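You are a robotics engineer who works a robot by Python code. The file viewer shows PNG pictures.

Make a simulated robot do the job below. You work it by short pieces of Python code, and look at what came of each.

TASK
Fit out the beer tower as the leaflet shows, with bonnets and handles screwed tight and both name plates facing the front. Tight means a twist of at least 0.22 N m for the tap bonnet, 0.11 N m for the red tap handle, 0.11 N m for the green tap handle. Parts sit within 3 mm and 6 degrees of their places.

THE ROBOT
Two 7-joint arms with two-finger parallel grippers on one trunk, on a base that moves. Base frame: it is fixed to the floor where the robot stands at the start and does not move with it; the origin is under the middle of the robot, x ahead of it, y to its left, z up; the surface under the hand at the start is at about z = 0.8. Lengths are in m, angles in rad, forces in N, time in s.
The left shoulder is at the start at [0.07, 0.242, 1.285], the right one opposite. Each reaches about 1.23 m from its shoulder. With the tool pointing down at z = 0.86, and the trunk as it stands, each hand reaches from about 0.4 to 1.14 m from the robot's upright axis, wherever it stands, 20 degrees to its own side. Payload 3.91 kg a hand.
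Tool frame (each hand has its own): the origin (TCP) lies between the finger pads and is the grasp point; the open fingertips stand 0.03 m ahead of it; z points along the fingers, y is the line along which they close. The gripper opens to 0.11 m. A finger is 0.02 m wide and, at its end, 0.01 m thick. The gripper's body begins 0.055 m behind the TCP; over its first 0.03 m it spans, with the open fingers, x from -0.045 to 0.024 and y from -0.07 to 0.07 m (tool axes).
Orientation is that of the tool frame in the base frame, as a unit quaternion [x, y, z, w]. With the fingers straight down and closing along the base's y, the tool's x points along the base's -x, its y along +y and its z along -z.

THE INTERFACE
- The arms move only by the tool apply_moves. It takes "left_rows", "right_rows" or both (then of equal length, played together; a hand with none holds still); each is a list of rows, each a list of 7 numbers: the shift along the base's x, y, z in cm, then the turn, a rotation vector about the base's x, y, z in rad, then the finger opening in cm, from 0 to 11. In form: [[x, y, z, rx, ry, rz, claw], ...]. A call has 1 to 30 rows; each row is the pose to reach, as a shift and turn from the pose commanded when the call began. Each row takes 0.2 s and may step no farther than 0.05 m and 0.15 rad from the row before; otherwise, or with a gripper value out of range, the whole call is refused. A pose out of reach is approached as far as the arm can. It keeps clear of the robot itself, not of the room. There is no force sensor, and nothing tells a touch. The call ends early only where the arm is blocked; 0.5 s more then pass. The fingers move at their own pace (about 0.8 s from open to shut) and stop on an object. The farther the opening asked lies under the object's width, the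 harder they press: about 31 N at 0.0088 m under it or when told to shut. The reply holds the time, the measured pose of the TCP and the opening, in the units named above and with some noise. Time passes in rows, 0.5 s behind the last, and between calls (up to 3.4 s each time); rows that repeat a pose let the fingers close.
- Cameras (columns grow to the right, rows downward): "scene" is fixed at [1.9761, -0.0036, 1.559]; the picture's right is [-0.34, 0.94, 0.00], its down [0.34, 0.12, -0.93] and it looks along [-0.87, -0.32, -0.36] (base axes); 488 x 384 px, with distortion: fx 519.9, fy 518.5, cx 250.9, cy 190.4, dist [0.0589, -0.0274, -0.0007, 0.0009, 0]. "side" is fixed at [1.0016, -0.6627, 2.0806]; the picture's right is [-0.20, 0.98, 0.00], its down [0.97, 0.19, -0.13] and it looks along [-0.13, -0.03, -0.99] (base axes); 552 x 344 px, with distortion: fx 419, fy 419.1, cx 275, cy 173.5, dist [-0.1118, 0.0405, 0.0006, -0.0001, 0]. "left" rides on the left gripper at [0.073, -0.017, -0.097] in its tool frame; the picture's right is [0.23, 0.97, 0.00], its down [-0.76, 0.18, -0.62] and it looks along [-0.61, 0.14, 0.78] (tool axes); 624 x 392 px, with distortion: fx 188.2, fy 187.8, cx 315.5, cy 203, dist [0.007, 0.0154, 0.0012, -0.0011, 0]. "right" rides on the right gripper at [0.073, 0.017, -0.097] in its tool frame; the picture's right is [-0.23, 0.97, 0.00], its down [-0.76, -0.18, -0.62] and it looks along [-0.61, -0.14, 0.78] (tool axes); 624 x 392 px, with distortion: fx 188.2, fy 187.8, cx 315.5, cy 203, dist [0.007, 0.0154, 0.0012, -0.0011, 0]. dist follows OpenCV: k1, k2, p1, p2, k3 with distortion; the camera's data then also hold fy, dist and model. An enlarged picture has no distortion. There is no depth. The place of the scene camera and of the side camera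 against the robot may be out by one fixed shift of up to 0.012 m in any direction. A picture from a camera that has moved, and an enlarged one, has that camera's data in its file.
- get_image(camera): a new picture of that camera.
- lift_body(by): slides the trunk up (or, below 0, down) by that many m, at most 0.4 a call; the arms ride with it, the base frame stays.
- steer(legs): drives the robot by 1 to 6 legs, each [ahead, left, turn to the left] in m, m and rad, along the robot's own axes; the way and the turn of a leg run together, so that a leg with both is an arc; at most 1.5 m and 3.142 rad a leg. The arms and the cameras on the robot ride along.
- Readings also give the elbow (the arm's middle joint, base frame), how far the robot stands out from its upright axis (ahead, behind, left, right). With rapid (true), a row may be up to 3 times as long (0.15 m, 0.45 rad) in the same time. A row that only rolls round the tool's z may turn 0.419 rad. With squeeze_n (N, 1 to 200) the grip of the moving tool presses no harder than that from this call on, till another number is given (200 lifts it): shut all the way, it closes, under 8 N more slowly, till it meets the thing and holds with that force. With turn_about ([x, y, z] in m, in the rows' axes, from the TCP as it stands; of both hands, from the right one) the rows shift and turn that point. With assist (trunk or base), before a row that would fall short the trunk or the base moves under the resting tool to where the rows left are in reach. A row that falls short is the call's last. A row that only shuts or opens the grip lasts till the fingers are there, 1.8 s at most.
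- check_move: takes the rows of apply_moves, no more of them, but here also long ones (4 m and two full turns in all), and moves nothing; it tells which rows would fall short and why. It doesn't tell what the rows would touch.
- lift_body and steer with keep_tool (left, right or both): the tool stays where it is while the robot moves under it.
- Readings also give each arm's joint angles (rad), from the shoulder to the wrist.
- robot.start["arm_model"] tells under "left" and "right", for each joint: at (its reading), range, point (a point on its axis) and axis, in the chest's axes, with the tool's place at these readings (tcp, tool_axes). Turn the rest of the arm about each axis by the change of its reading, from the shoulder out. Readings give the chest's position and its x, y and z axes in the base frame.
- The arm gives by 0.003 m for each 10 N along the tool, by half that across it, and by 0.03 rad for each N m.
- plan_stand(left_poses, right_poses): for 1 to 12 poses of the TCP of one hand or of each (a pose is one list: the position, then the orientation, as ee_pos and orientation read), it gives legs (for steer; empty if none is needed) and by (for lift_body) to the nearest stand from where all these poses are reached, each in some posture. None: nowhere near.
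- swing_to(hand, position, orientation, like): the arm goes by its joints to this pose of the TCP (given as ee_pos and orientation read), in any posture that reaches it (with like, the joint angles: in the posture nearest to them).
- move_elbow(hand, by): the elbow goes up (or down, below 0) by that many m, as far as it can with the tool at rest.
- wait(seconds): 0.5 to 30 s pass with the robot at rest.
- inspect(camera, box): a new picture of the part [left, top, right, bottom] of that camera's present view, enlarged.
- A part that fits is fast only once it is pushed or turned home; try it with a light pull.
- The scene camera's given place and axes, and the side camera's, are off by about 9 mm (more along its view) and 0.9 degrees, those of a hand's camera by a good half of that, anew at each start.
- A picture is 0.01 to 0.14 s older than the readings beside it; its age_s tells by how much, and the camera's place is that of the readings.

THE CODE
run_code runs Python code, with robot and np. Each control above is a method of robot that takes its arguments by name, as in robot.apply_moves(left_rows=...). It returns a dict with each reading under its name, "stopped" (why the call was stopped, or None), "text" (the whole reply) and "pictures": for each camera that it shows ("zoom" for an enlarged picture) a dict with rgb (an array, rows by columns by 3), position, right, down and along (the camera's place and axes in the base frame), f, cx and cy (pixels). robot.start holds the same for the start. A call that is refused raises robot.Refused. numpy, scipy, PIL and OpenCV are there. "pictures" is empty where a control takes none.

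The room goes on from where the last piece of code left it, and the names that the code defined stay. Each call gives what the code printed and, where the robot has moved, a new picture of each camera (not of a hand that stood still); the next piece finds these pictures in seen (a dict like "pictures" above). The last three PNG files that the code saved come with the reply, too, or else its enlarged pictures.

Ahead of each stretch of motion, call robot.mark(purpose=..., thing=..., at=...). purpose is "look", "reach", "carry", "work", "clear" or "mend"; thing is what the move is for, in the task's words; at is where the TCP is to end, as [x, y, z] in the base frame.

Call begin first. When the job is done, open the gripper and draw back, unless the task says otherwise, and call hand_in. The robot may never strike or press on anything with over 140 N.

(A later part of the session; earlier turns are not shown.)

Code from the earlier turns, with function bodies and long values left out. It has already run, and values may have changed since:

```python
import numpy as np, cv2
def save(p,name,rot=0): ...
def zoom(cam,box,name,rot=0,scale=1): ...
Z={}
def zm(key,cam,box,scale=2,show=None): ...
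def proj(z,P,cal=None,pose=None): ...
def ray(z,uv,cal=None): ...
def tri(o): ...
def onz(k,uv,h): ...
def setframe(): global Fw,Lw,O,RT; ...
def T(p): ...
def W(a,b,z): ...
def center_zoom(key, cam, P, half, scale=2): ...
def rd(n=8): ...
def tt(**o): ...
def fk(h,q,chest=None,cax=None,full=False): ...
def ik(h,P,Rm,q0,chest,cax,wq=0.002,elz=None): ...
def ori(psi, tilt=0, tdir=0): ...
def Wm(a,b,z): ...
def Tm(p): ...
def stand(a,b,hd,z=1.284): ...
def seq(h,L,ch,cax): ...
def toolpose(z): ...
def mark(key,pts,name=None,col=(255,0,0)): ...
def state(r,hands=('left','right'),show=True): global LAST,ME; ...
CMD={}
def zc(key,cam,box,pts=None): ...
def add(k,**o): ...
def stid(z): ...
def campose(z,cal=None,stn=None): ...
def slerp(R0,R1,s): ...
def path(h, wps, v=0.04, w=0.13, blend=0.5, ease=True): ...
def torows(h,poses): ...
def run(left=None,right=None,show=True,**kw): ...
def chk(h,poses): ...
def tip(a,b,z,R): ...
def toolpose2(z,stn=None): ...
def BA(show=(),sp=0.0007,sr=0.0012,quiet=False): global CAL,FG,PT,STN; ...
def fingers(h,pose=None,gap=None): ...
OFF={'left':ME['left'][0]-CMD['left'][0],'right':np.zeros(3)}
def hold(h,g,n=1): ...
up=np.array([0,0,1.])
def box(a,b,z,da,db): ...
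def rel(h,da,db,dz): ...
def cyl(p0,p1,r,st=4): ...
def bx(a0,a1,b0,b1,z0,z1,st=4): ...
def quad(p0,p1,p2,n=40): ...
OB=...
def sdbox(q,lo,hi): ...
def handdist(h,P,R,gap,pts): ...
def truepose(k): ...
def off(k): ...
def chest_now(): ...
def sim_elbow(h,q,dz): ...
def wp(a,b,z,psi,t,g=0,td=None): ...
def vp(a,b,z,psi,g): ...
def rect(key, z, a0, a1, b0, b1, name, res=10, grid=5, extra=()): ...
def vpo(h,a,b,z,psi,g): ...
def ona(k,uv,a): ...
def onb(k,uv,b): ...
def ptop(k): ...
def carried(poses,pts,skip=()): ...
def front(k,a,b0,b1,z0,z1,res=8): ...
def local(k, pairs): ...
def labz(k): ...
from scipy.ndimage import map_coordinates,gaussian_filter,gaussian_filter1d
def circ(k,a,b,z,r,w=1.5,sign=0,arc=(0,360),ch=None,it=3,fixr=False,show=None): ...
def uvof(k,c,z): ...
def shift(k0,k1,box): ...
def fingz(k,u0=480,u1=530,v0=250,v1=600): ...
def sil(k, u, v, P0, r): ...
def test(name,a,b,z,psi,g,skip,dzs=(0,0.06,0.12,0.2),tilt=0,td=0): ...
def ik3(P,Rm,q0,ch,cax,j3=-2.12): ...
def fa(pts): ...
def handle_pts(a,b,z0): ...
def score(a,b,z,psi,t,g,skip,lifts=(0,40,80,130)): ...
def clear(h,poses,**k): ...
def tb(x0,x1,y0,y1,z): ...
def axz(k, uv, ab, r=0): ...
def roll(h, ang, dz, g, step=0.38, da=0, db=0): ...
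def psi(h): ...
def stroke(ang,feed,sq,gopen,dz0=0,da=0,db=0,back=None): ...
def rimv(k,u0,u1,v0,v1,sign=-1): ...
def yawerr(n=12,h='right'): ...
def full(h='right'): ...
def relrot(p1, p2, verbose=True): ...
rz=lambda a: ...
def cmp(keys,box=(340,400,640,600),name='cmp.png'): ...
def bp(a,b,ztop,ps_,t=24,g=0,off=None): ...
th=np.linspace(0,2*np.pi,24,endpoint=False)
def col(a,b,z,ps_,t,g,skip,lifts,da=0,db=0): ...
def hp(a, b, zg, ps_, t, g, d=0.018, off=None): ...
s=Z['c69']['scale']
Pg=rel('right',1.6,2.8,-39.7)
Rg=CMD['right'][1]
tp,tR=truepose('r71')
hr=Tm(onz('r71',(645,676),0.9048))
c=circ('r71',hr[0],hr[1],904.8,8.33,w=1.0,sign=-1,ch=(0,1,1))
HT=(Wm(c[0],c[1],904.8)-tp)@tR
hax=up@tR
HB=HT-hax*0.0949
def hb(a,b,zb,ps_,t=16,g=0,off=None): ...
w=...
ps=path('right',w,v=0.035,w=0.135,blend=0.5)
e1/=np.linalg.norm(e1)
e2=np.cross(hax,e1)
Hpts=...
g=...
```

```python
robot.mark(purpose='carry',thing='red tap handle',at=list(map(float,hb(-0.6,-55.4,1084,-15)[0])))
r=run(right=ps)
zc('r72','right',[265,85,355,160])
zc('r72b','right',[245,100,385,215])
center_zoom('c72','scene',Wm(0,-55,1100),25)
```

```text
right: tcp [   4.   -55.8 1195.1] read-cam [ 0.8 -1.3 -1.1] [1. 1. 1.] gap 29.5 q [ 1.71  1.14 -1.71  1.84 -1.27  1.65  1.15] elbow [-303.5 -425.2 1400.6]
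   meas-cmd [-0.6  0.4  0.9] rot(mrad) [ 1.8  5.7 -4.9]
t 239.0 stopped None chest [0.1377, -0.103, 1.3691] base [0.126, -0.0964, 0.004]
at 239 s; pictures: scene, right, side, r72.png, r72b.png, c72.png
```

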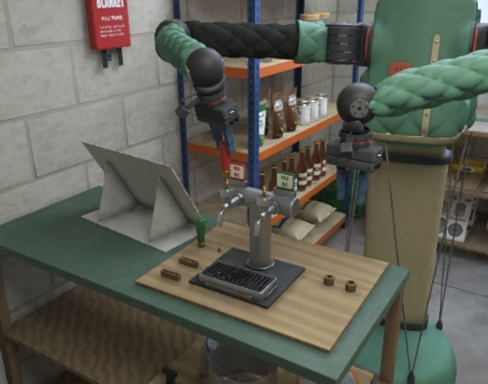

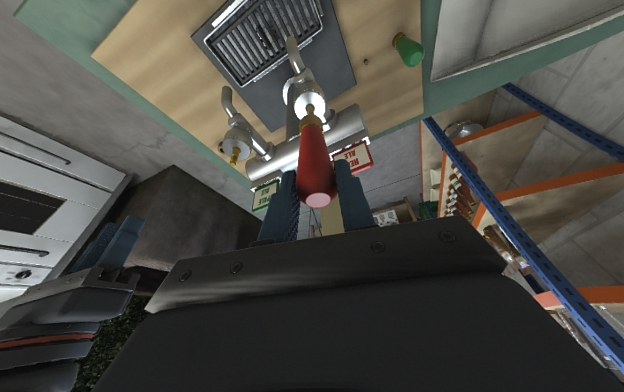

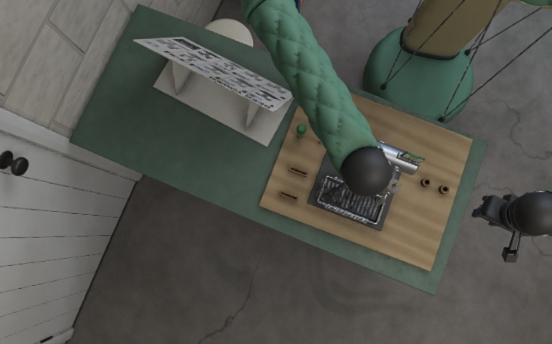

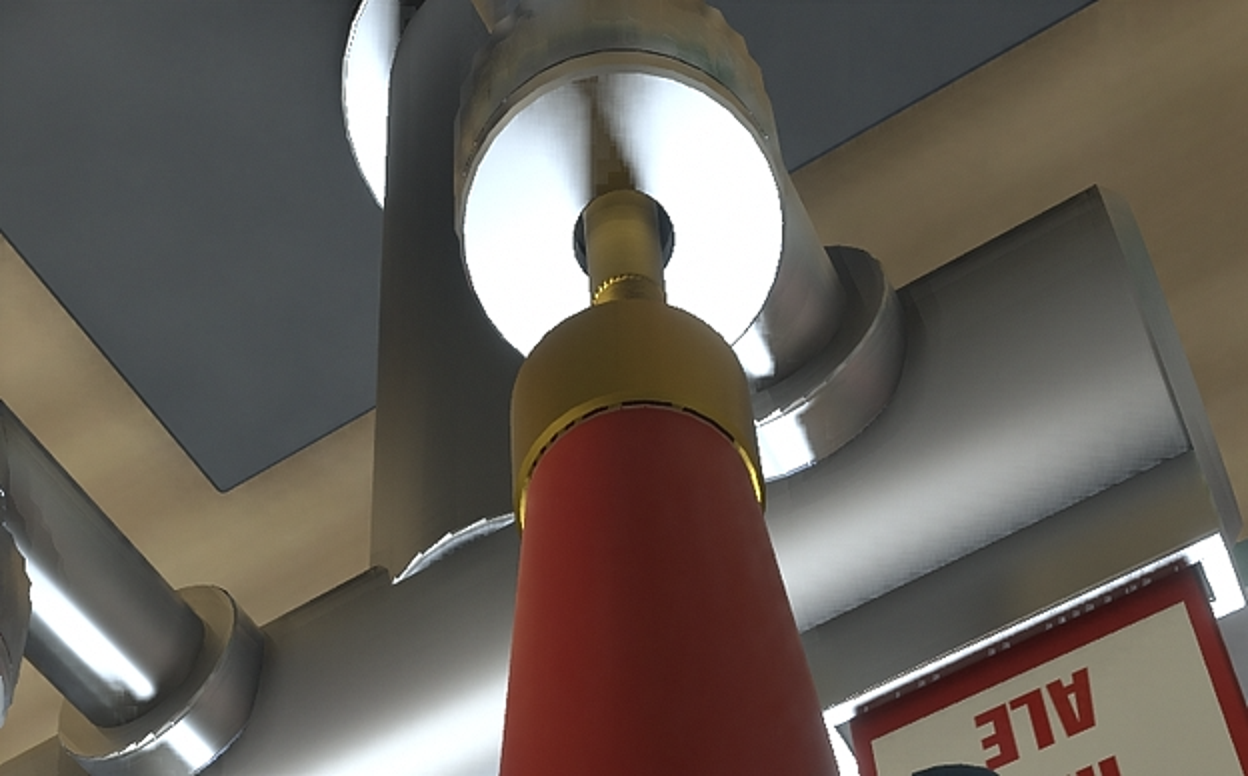

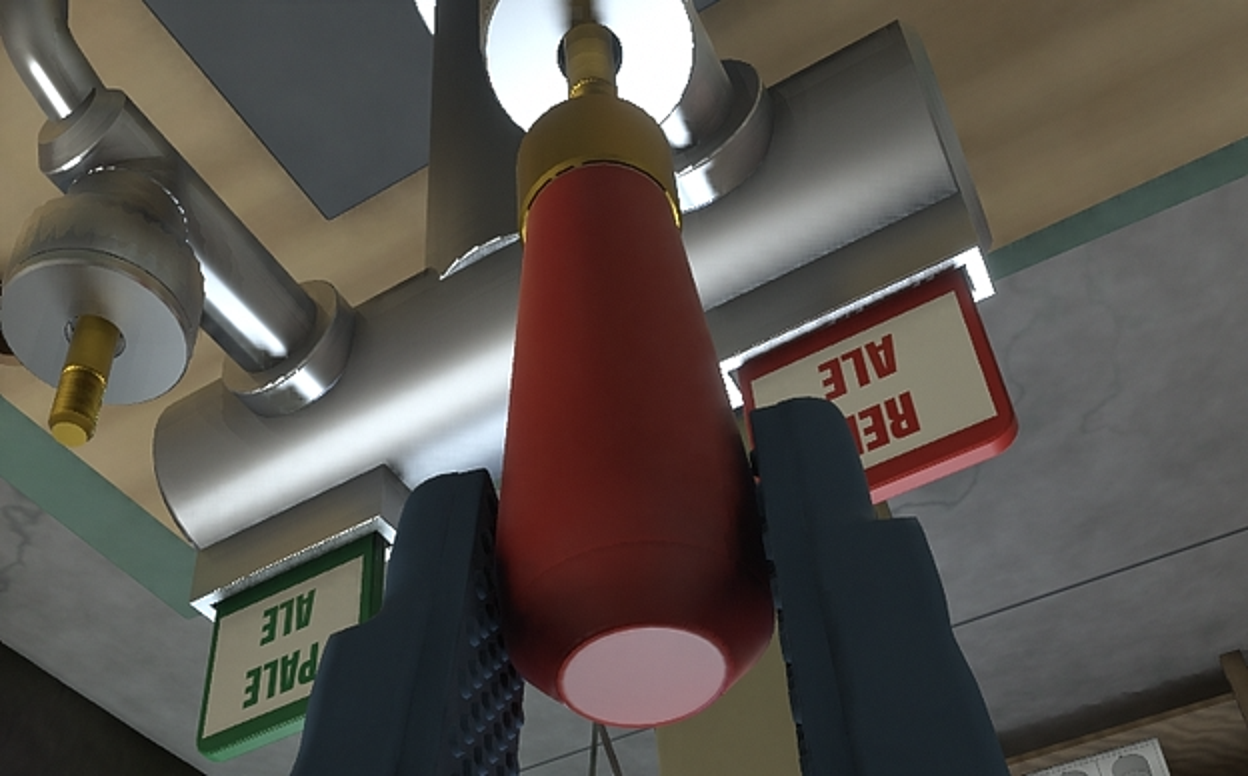

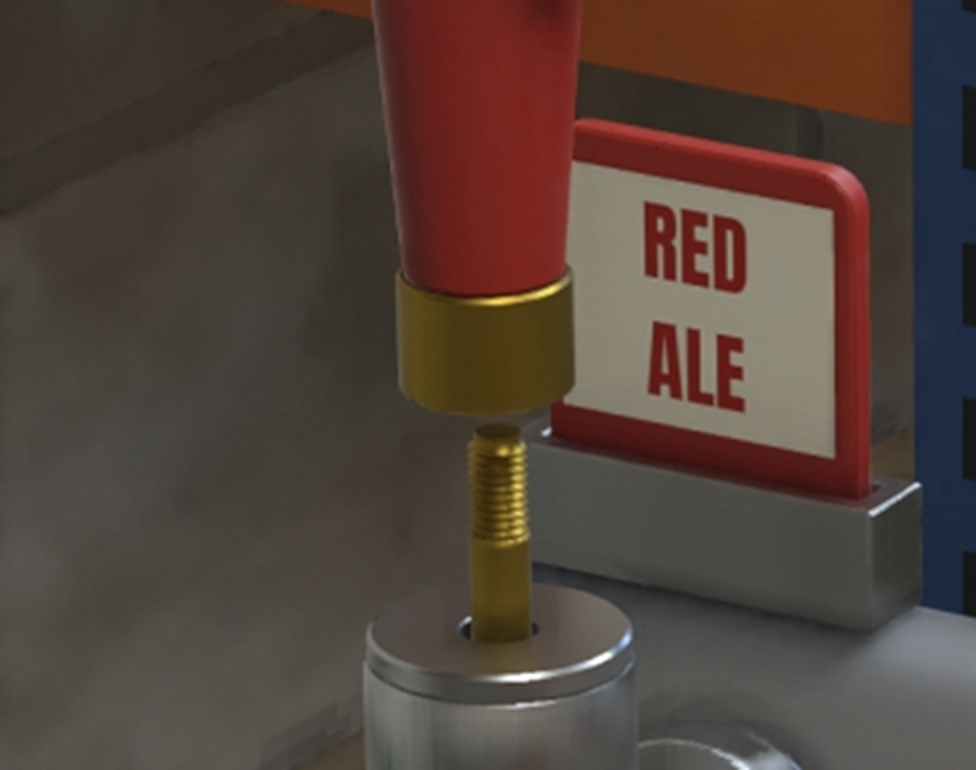

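```python
tp,tR=truepose('r72')
bot=tp+tR@HB; print('bottom by tool',Tm(bot),'axis',(tR@hax)@RT)
zb=axz('c72',(487,415),(-0.6,-56),11.5); print('bottom z scene',zb, 'lever tip z',axz('c72',(497,431),(-0.6,-55.4),0),'bonnet top z',axz('c72',(499,629),(-0.8,-55),0))
b_=Tm(bot)
c1=circ('r72',b_[0],b_[1],b_[2]+0.5,11.0,w=1.2,sign=0,arc=(-100,70),ch=(1,0.5,-1.5))
bt=Tm(onz('r72',(623,238),1.0653))
c2=circ('r72',bt[0],bt[1],1065.3,16.3,w=1.2,sign=-1,arc=(-130,100))
c3=circ('r72',bt[0],bt[1],1065.3,5.4,w=0.8,sign=1,arc=(-130,100))
mark('r72',[Wm(c1[0]+c1[2]*np.cos(t),c1[1]+c1[2]*np.sin(t),b_[2]+0.5) for t in np.radians(np.arange(-105,80,30))]+[Wm(c2[0],c2[1],z) for z in (1065.3,1079,1093)])
# lever edges
g=Z['r72']['rgb'].astype(float); s=Z['r72']['scale']
for v in (215,250,270,290):
    row=g[int(v/s)][:,2]; print(v,np.round(row[int(575/s):int(680/s)]).astype(int))
```

```text
bottom by tool [   0.3  -54.6 1099.2] axis [ 0.0018 -0.0021  1.    ]
bottom z scene 1099.46 lever tip z 1093.07 bonnet top z 1065.31
r72 circle [ -0.84 -54.02  11.52] inliers 0.98
r72 circle [ -2.4  -54.38  16.94] inliers 0.95
r72 circle [ -2.28 -54.41   5.43] inliers 0.78
215 [254 255 238  43 103 113  67  59  50  47  51  50  47  46  44  43  42  42  43  45  43  42  44  44  44  44  44  45  47  47  48  48  48  49  49  49  48
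  49  51  52  61  68  39  51  54  54  66 245 255 254 255 255 254]
250 [117  79  83  57  31  33  99  79  73  70  67  64  59  57  55  52  50  51  51  49  47  48  46  46  46  49  48  49  49  49  52  53  53  56  56  58  58
  58  59  60  62  64  71  70  56  78  81  95  45 115 255 255 255]
270 [255 255 255 255 133  20  75 105  79  73  67  63  58  56  55  51  49  48  47  45  44  41  43  45  44  44  45  46  45  48  47  46  48  49  49  53  56
  57  59  62  64  69  75  71 101 255 255 255 254 254 255 255 255]
290 [255 255 255 255 255 255 255 178  60  87  54   8  46 150  59  44  56  57  43  34  38  35  35  34  34  35  33  30  33  35  40  40  41  43  43  43  42
  44  46  49  52  54  60  78  60 125 255 255 255 253 253 255 255]
at 239 s; pictures: r72.png
```

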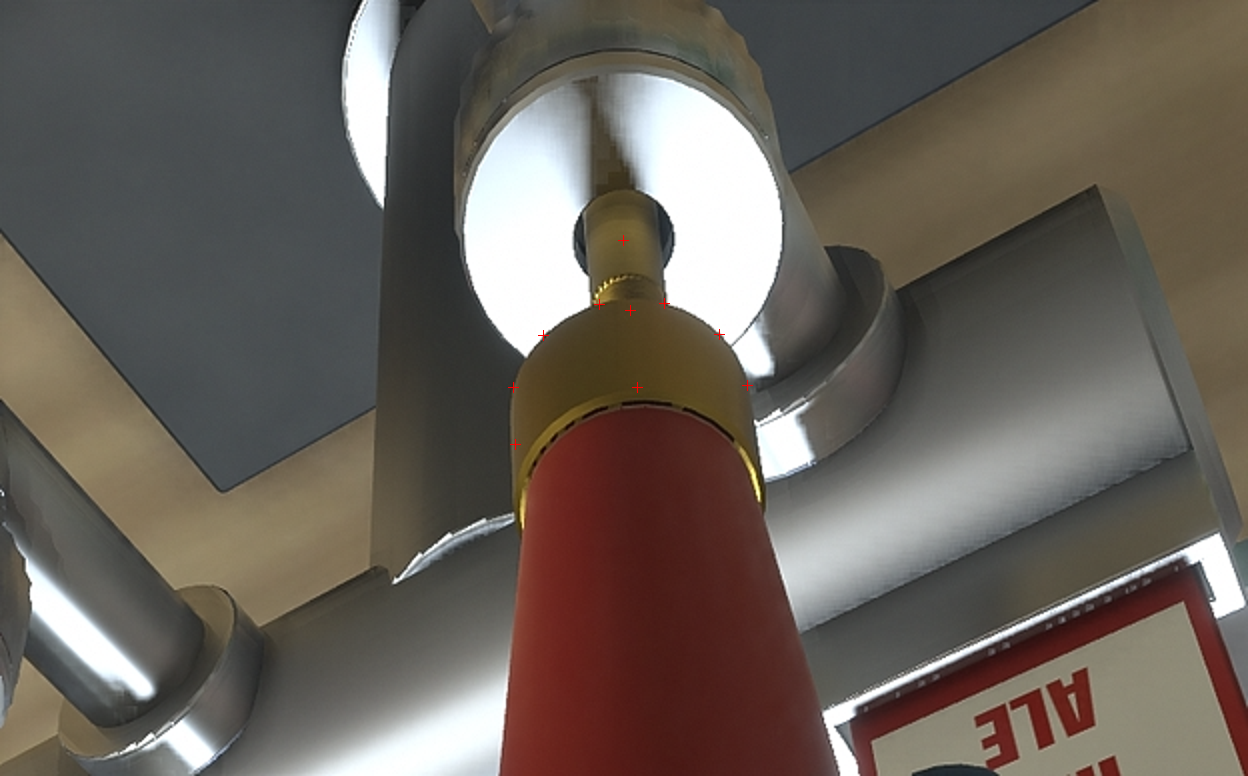

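```python
R=CMD['right'][1]
ps=path('right',[(rel('right',-2.0,0,-4.8),R,0)],v=0.003)
r=run(right=ps)
zc('r73','right',[265,85,355,160])
center_zoom('c73','scene',Wm(0,-55,1100),25)
def brass(k,v0,v1,u0=370,u1=620):
    g=Z[k]['rgb'].astype(float); s=Z[k]['scale']; row=g[int(v0/s):int(v1/s),int(u0/s):int(u1/s)].mean(0); m=(row[:,1]-row[:,2])/(row.sum(1)+20)
    d=gaussian_filter1d(m,0.8,order=1)
    def pk(d):
        j=d[1:-1].argmax()+1; return j+0.5*(d[j-1]-d[j+1])/(d[j-1]-2*d[j]+d[j+1])
    a,b=(int(u0/s)+pk(d)+.5)*s,(int(u0/s)+pk(-d)+.5)*s; return round(a,1),round(b,1),round((a+b)/2,1)
print(brass('c72',350,385),brass('c72',555,575),brass('c73',385,415),brass('c73',555,575))
def handfit(k,ab,zb,arc):
    tp,tR=truepose(k); b_=Tm(tp+tR@HB); dz=b_[2]-zb
    c1=circ(k,b_[0]-0.7,b_[1]+0.3,b_[2]+0.5,11.5,w=1.5,sign=0,arc=arc,ch=(1,0.5,-1.5))
    c2=circ(k,c1[0],c1[1],1065.3+dz,16.9,w=2.0,sign=-1,arc=(arc[0]-20,arc[1]+20))
    print('dz',dz,'handle->tap',np.round(c2[:2]-c1[:2],2))
zb=axz('c73',(495,446),(-0.6,-55.4),11.5); print(zb)
handfit('r73',(-0.6,-55.4),1094.7,(-100,70))
```

```text
right: tcp [   3.   -55.5 1191.6] read-cam [ 0.5 -0.1  0.3] [-4.  3.  1.] gap 29.5 q [ 1.7   1.14 -1.71  1.85 -1.28  1.65  1.15] elbow [-303.9 -425.9 1398.8]
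   meas-cmd [0.4 0.7 2.2] rot(mrad) [2.5 8.7 2.8]
t 240.2 stopped None chest [0.1379, -0.1029, 1.3691] base [0.126, -0.0964, 0.004]
(np.float64(403.0), np.float64(573.3), np.float64(488.1)) (np.float64(472.6), np.float64(528.4), np.float64(500.5)) (np.float64(416.4), np.float64(586.6), np.float64(501.5)) (np.float64(472.4), np.float64(528.4), np.float64(500.4))
1095.29
r73 circle [ -2.1  -53.71  11.47] inliers 0.98
r73 circle [ -0.86 -53.94  16.97] inliers 0.7
dz 1.0 handle->tap [ 1.23 -0.24]
at 240 s; pictures: scene, right, side, r73.png, c73.png
```

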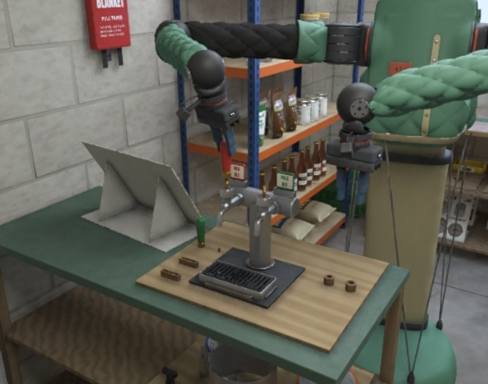

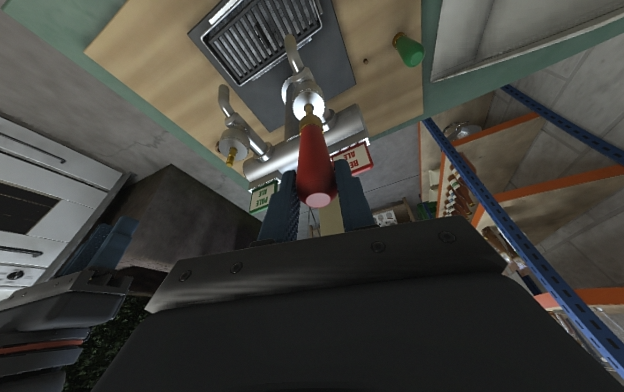

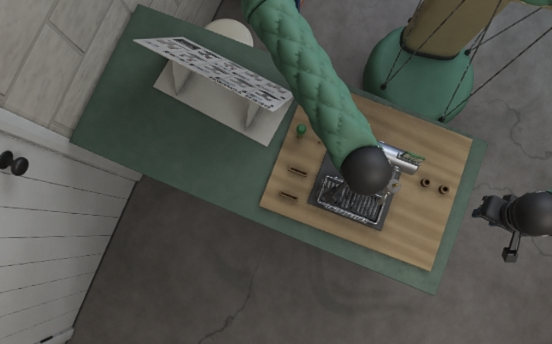

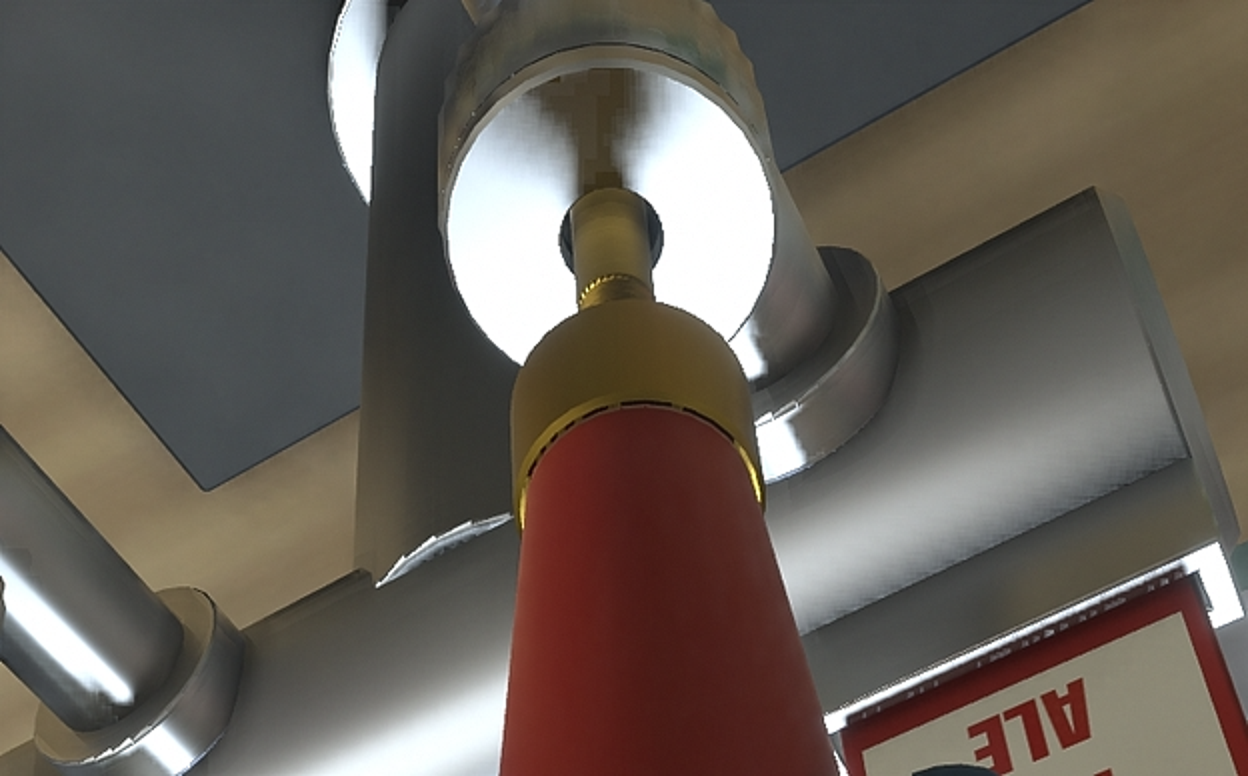

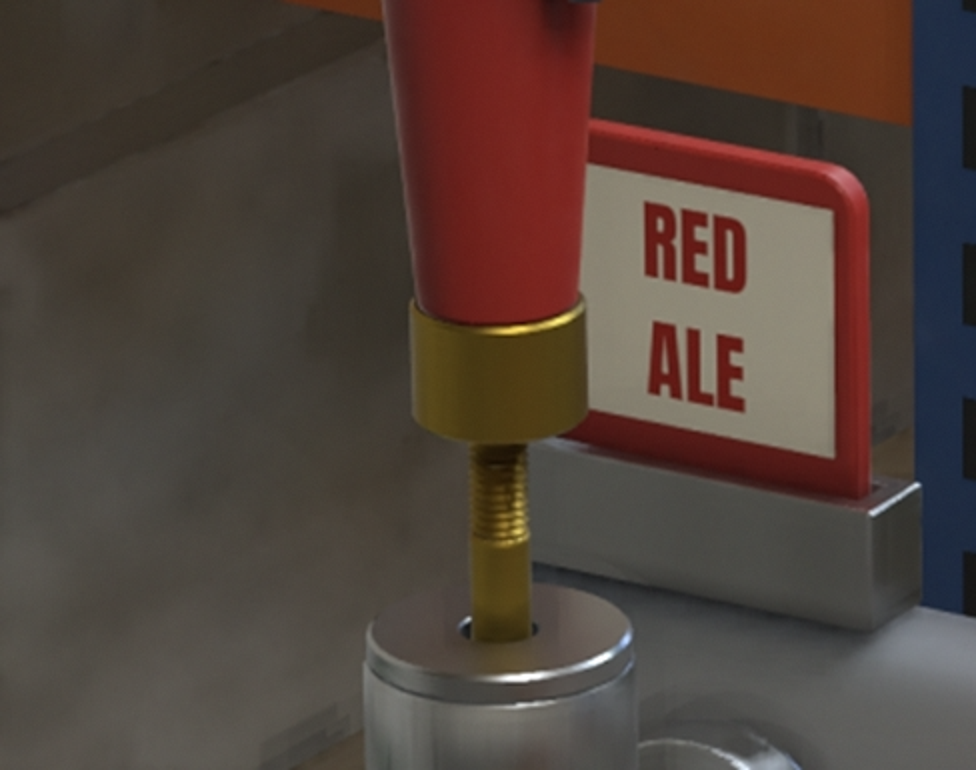

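```python
R=CMD['right'][1]
ps=[(rel('right',0.8,0.1,-1.0),R,0),(rel('right',0.8,0.1,-3.0),R,0),(rel('right',0.8,0.1,-5.5),R,0),(rel('right',0.8,0.1,-8.0),R,0)]
r=run(right=ps)
zc('r74','right',[265,85,355,160])
center_zoom('c74','scene',Wm(0,-55,1100),25)
def hz(k,ab,u=500,v0=250,v1=480):
    # height of the handle's bottom from the bright rim on top of its brass ring
    g=Z[k]['rgb'].astype(float); s=Z[k]['scale']; colm=g[int(v0/s):int(v1/s),int((u-8)/s):int((u+8)/s)].mean(1); m=gaussian_filter1d(colm[:,:2].sum(1)-colm[:,2]*0,0.8)
    m=gaussian_filter1d(np.minimum(colm[:,0],colm[:,1]),0.8); j=m[1:-1].argmax()+1; v=(int(v0/s)+j+0.5*(m[j-1]-m[j+1])/(m[j-1]-2*m[j]+m[j+1])+.5)*s
    return round(float(v),1),axz(k,(u,v),ab,11.3)-15.2
for k in ('c72','c73','c74'): print(k,hz(k,(-0.6,-55.4),u=505,v1=420))
print(brass('c74',440,470))
```

```text
right: tcp [   2.   -55.9 1183.2] read-cam [-0.5 -1.6 -1.1] [-4.  1.  0.] gap 29.5 q [ 1.7   1.14 -1.73  1.85 -1.28  1.63  1.14] elbow [-305.3 -428.5 1399.6]
   meas-cmd [-1.4  0.2  1.8] rot(mrad) [3.8 4.7 2. ]
t 241.6 stopped None chest [0.1391, -0.1034, 1.3711] base [0.126, -0.0964, 0.004]
c72 (301.0, 1099.8999999999999)
c73 (331.3, 1095.76)
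c74 (380.1, 1089.06)
(np.float64(417.3), np.float64(585.5), np.float64(501.4))
at 242 s; pictures: scene, right, side, r74.png, c74.png
```

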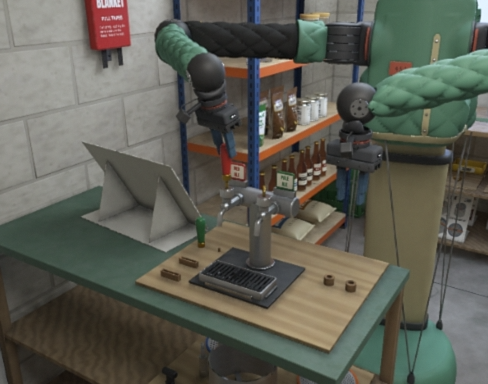

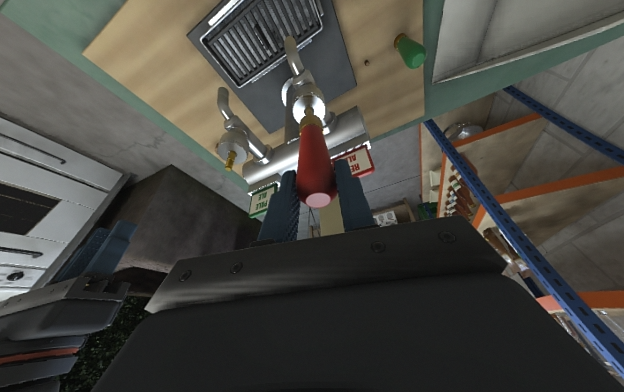

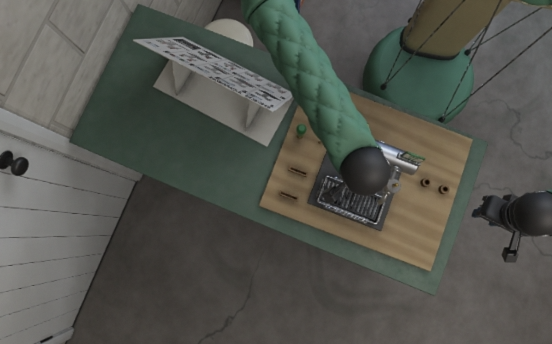

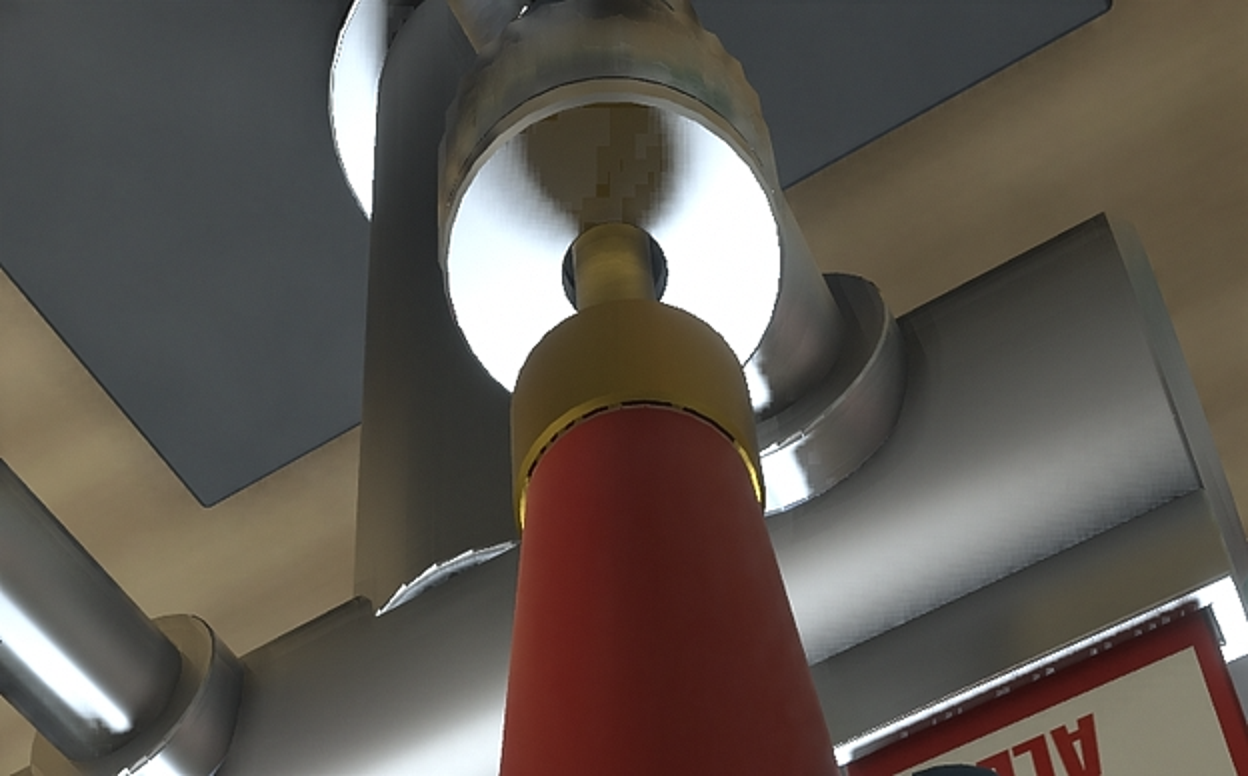

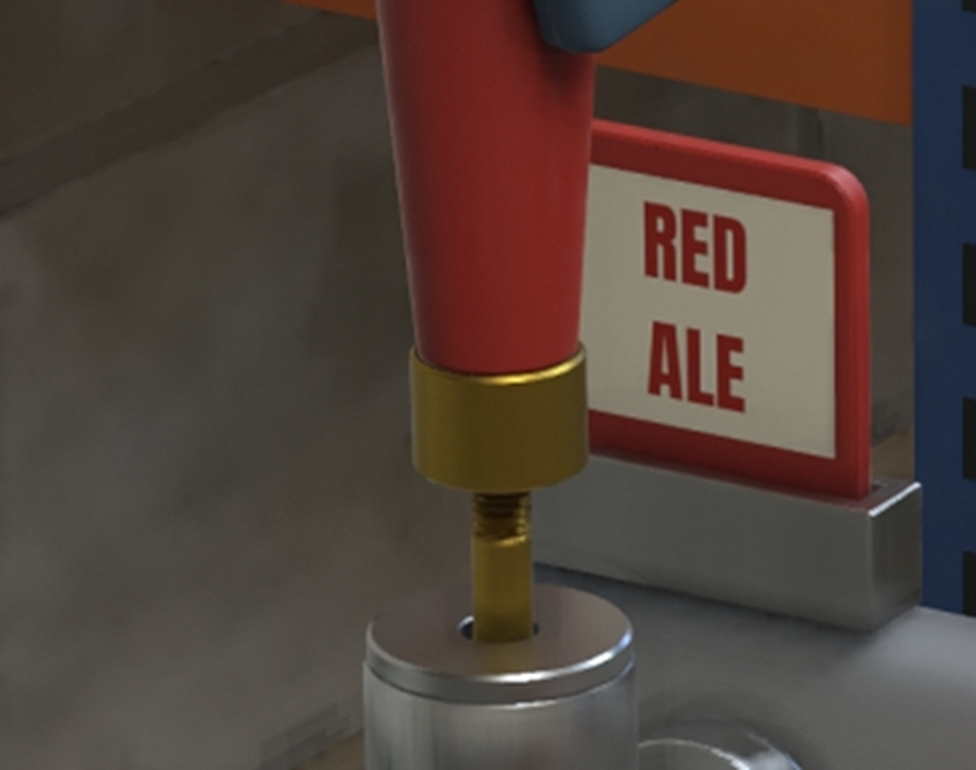

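```python
R=CMD['right'][1]
ps=[(rel('right',0.2,0,-2.0),R,0),(rel('right',0.3,0,-4.0),R,0)]
r=run(right=ps)
zc('r75','right',[265,85,355,160])
center_zoom('c75','scene',Wm(0,-55,1100),25)
print(hz('c75',(-0.6,-55.4),u=505,v1=450),brass('c75',450,480),brass('c75',565,585))
```

```text
right: tcp [   1.9  -55.1 1182.2] read-cam [0.7 0.1 1.2] [ 2. -0.  2.] gap 29.5 q [ 1.7   1.14 -1.73  1.85 -1.28  1.63  1.14] elbow [-307.7 -430.4 1397.8]
   meas-cmd [-1.8  1.   4.8] rot(mrad) [2.4 6.4 2.5]
t 242.1 stopped None chest [0.1383, -0.102, 1.3711] base [0.126, -0.0964, 0.004]
(396.9, 1086.76) (np.float64(415.4), np.float64(584.1), np.float64(499.8)) (np.float64(473.6), np.float64(529.4), np.float64(501.5))
at 242 s; pictures: scene, side, r75.png, c75.png
```

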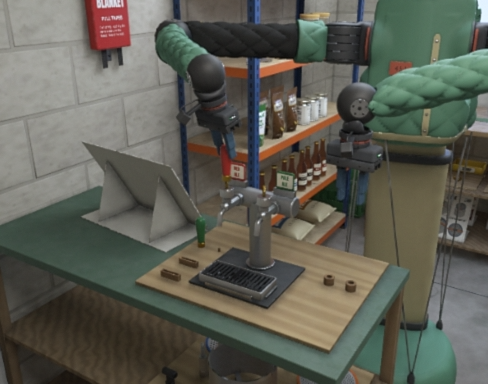

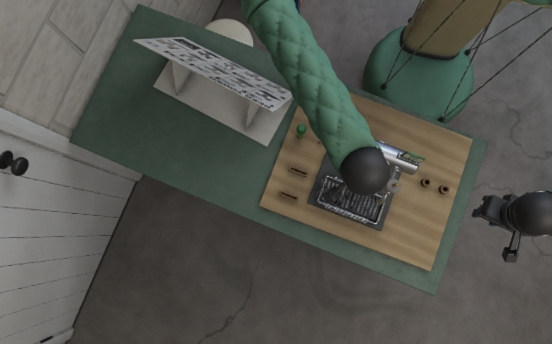

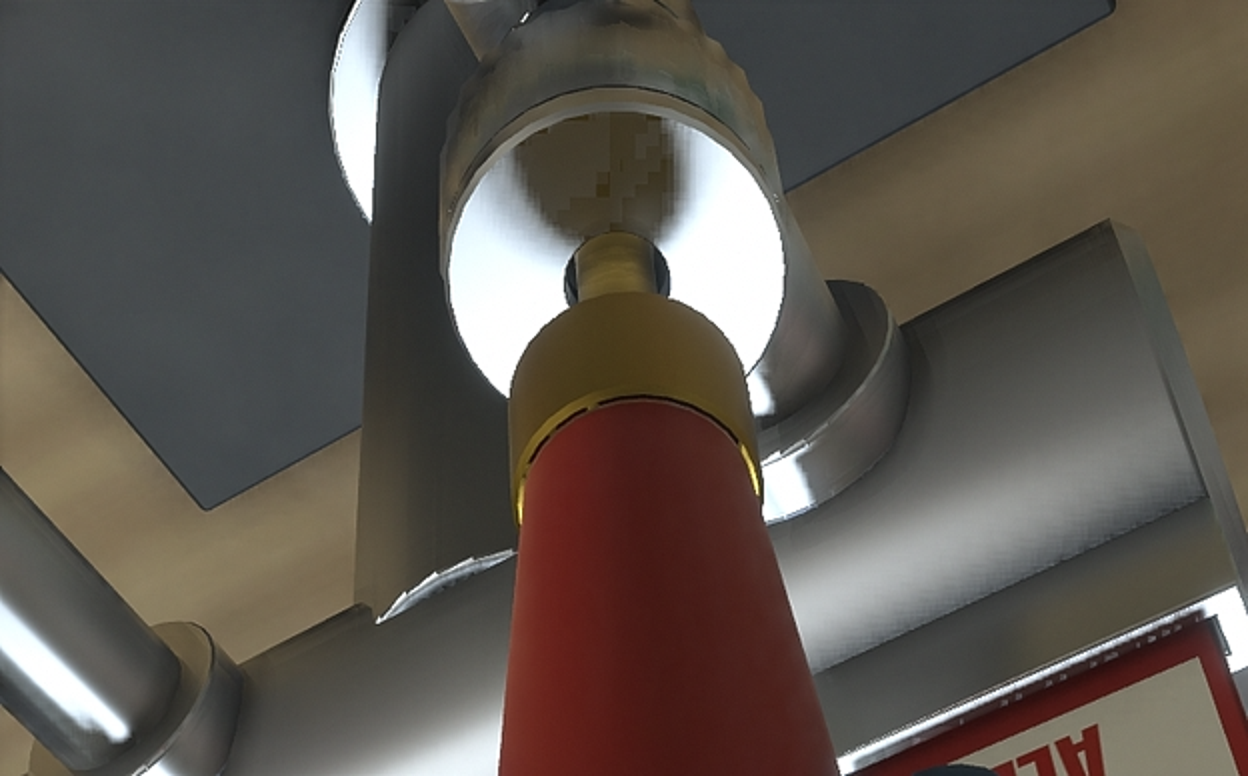

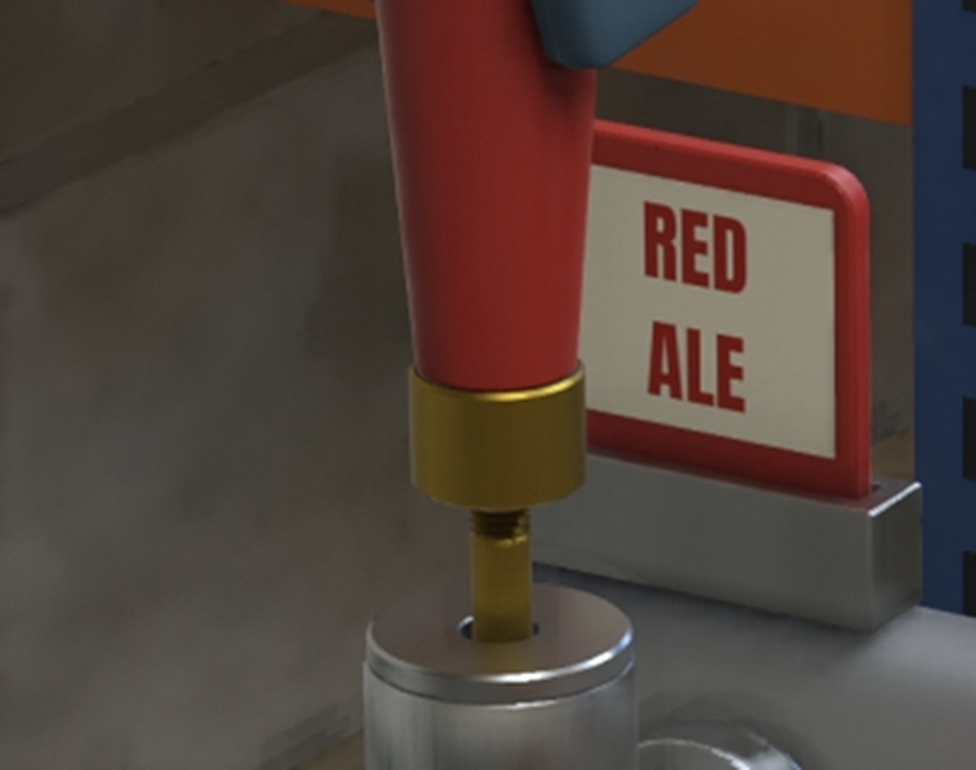

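```python
def cone(ang,dz,g=0,step=0.135,h='right'):
    P0,R0=CMD[h]; C=P0+R0@HB
    n=int(np.ceil(abs(ang)/step))+1; s=np.cumsum(np.r_[0.5,np.ones(n-2),0.5]); s/=s[-1]
    return [(C+rz(ang*t)@(P0-C)+up*dz*t/1000,rz(ang*t)@R0,g) for t in s]
ps=cone(1.68,0.2)
clear('right',ps,thr=40,skip=('levR',)); chk('right',ps)
robot.mark(purpose='work',thing='red tap handle',at=list(map(float,ps[-1][0])))
r=run(right=ps)
zc('r76','right',[245,100,385,215])
center_zoom('c76','scene',Wm(0,-55,1100),25)
print(hz('c76',(-0.6,-55.4),u=505,v1=450),brass('c76',450,480),brass('c76',565,585))
```

```text
right 14 {}
   q min [ 1.69  1.15 -1.76  1.84 -1.46  1.25  1.19] max [ 1.73  1.29 -1.74  2.01 -1.26  1.61  2.82] end elbow [-362. -474. 1391.]
14 rows: every row is in reach
right: tcp [  -1.9  -57.1 1181.6] read-cam [0.3 0.2 0. ] [-2.  2. -1.] gap 29.5 q [ 1.73  1.29 -1.75  2.02 -1.46  1.25  2.83] elbow [-371.1 -476.5 1392.8]
   meas-cmd [-1.1  1.   4.1] rot(mrad) [ 5.9 -2.1  1.5]
t 245.2 stopped None chest [0.1375, -0.1026, 1.3682] base [0.126, -0.0964, 0.004]
(398.7, 1086.51) (np.float64(413.4), np.float64(582.5), np.float64(497.9)) (np.float64(471.2), np.float64(527.7), np.float64(499.4))
at 245 s; pictures: scene, right, side, r76.png, c76.png
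```

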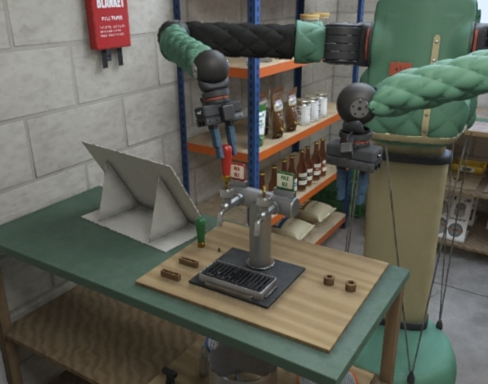

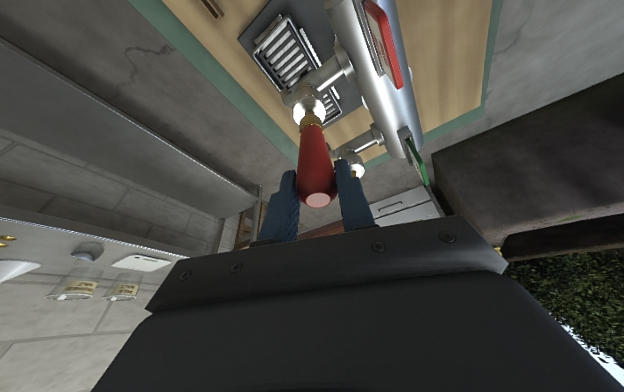

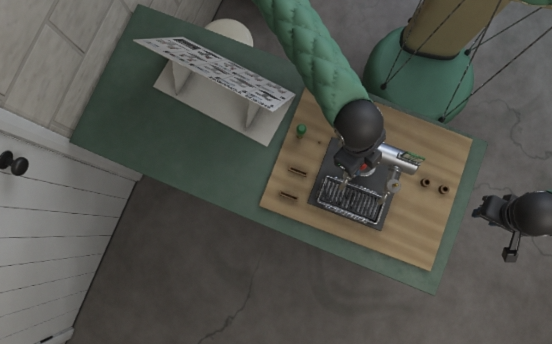

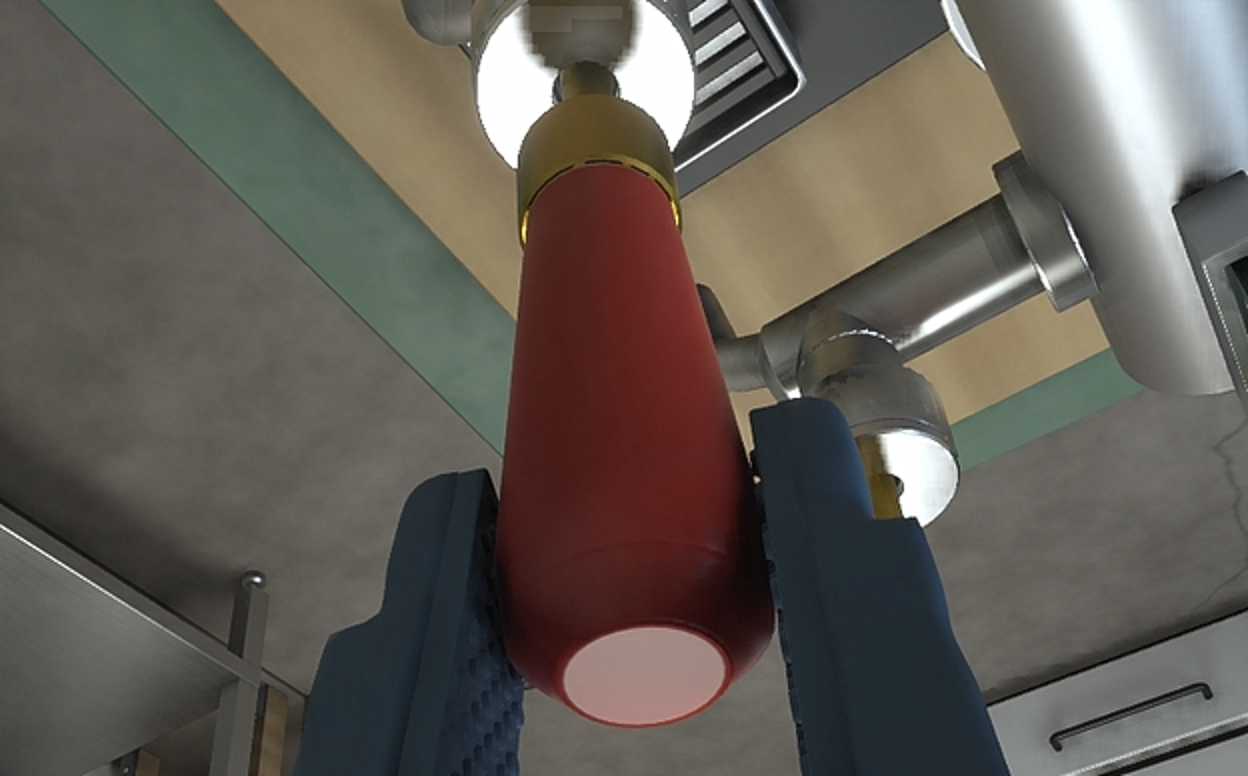

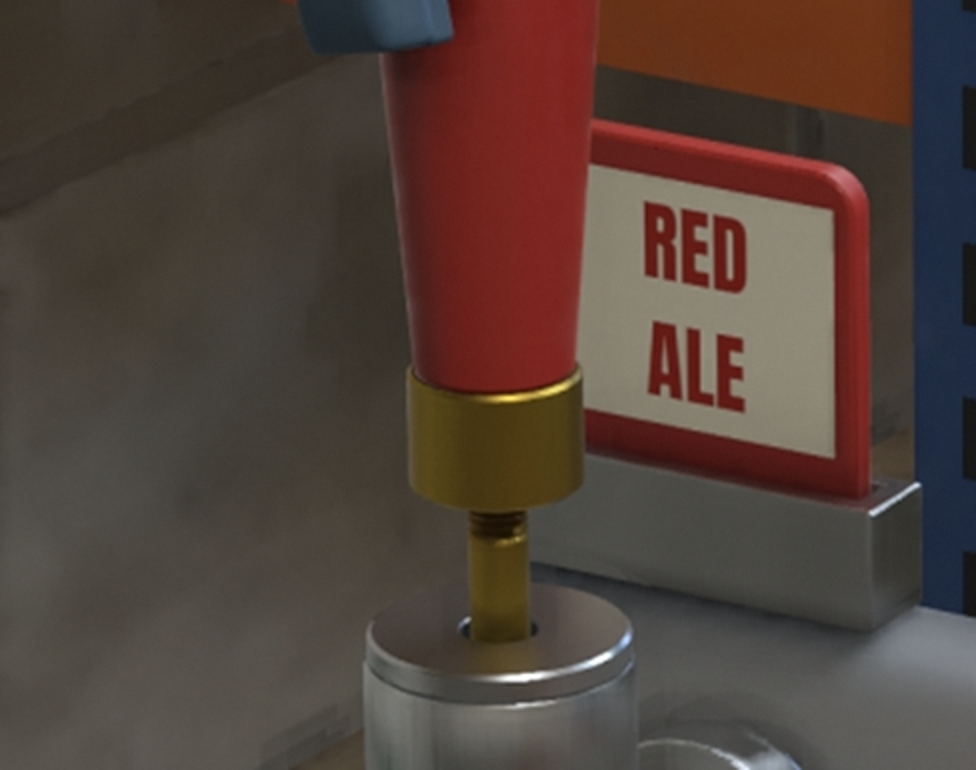

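```python
robot.mark(purpose='work',thing='red tap handle',at=list(map(float,CMD['right'][0])))
r=run(right=hold('right',0.044,1))
zc('r77','right',[245,100,385,215])
center_zoom('c77','scene',Wm(0,-55,1100),25)
print(hz('c77',(-0.6,-55.4),u=505,v1=450),brass('c77',450,480),brass('c77',565,585))
center_zoom('c77b','scene',Wm(0,-55,1135),36)
print('cmd axis',Tm(CMD['right'][0]+CMD['right'][1]@HB))
```

```text
right: tcp [  -2.2  -57.3 1177.9] read-cam [-0.6  0.6 -1.1] [ 2.  4. -1.] gap 43.1 q [ 1.73  1.29 -1.75  2.02 -1.46  1.25  2.83] elbow [-371.1 -476.5 1392.8]
   meas-cmd [-1.4  0.8  0.4] rot(mrad) [8.9 0.3 0.3]
t 246.0 stopped None chest [0.1372, -0.1027, 1.3688] base [0.126, -0.0964, 0.004]
(400.8, 1086.21) (np.float64(413.5), np.float64(582.4), np.float64(498.0)) (np.float64(471.1), np.float64(527.4), np.float64(499.3))
cmd axis [   0.5  -55.1 1081.6]
at 246 s; pictures: scene, right, side, r77.png, c77.png, c77b.png
```

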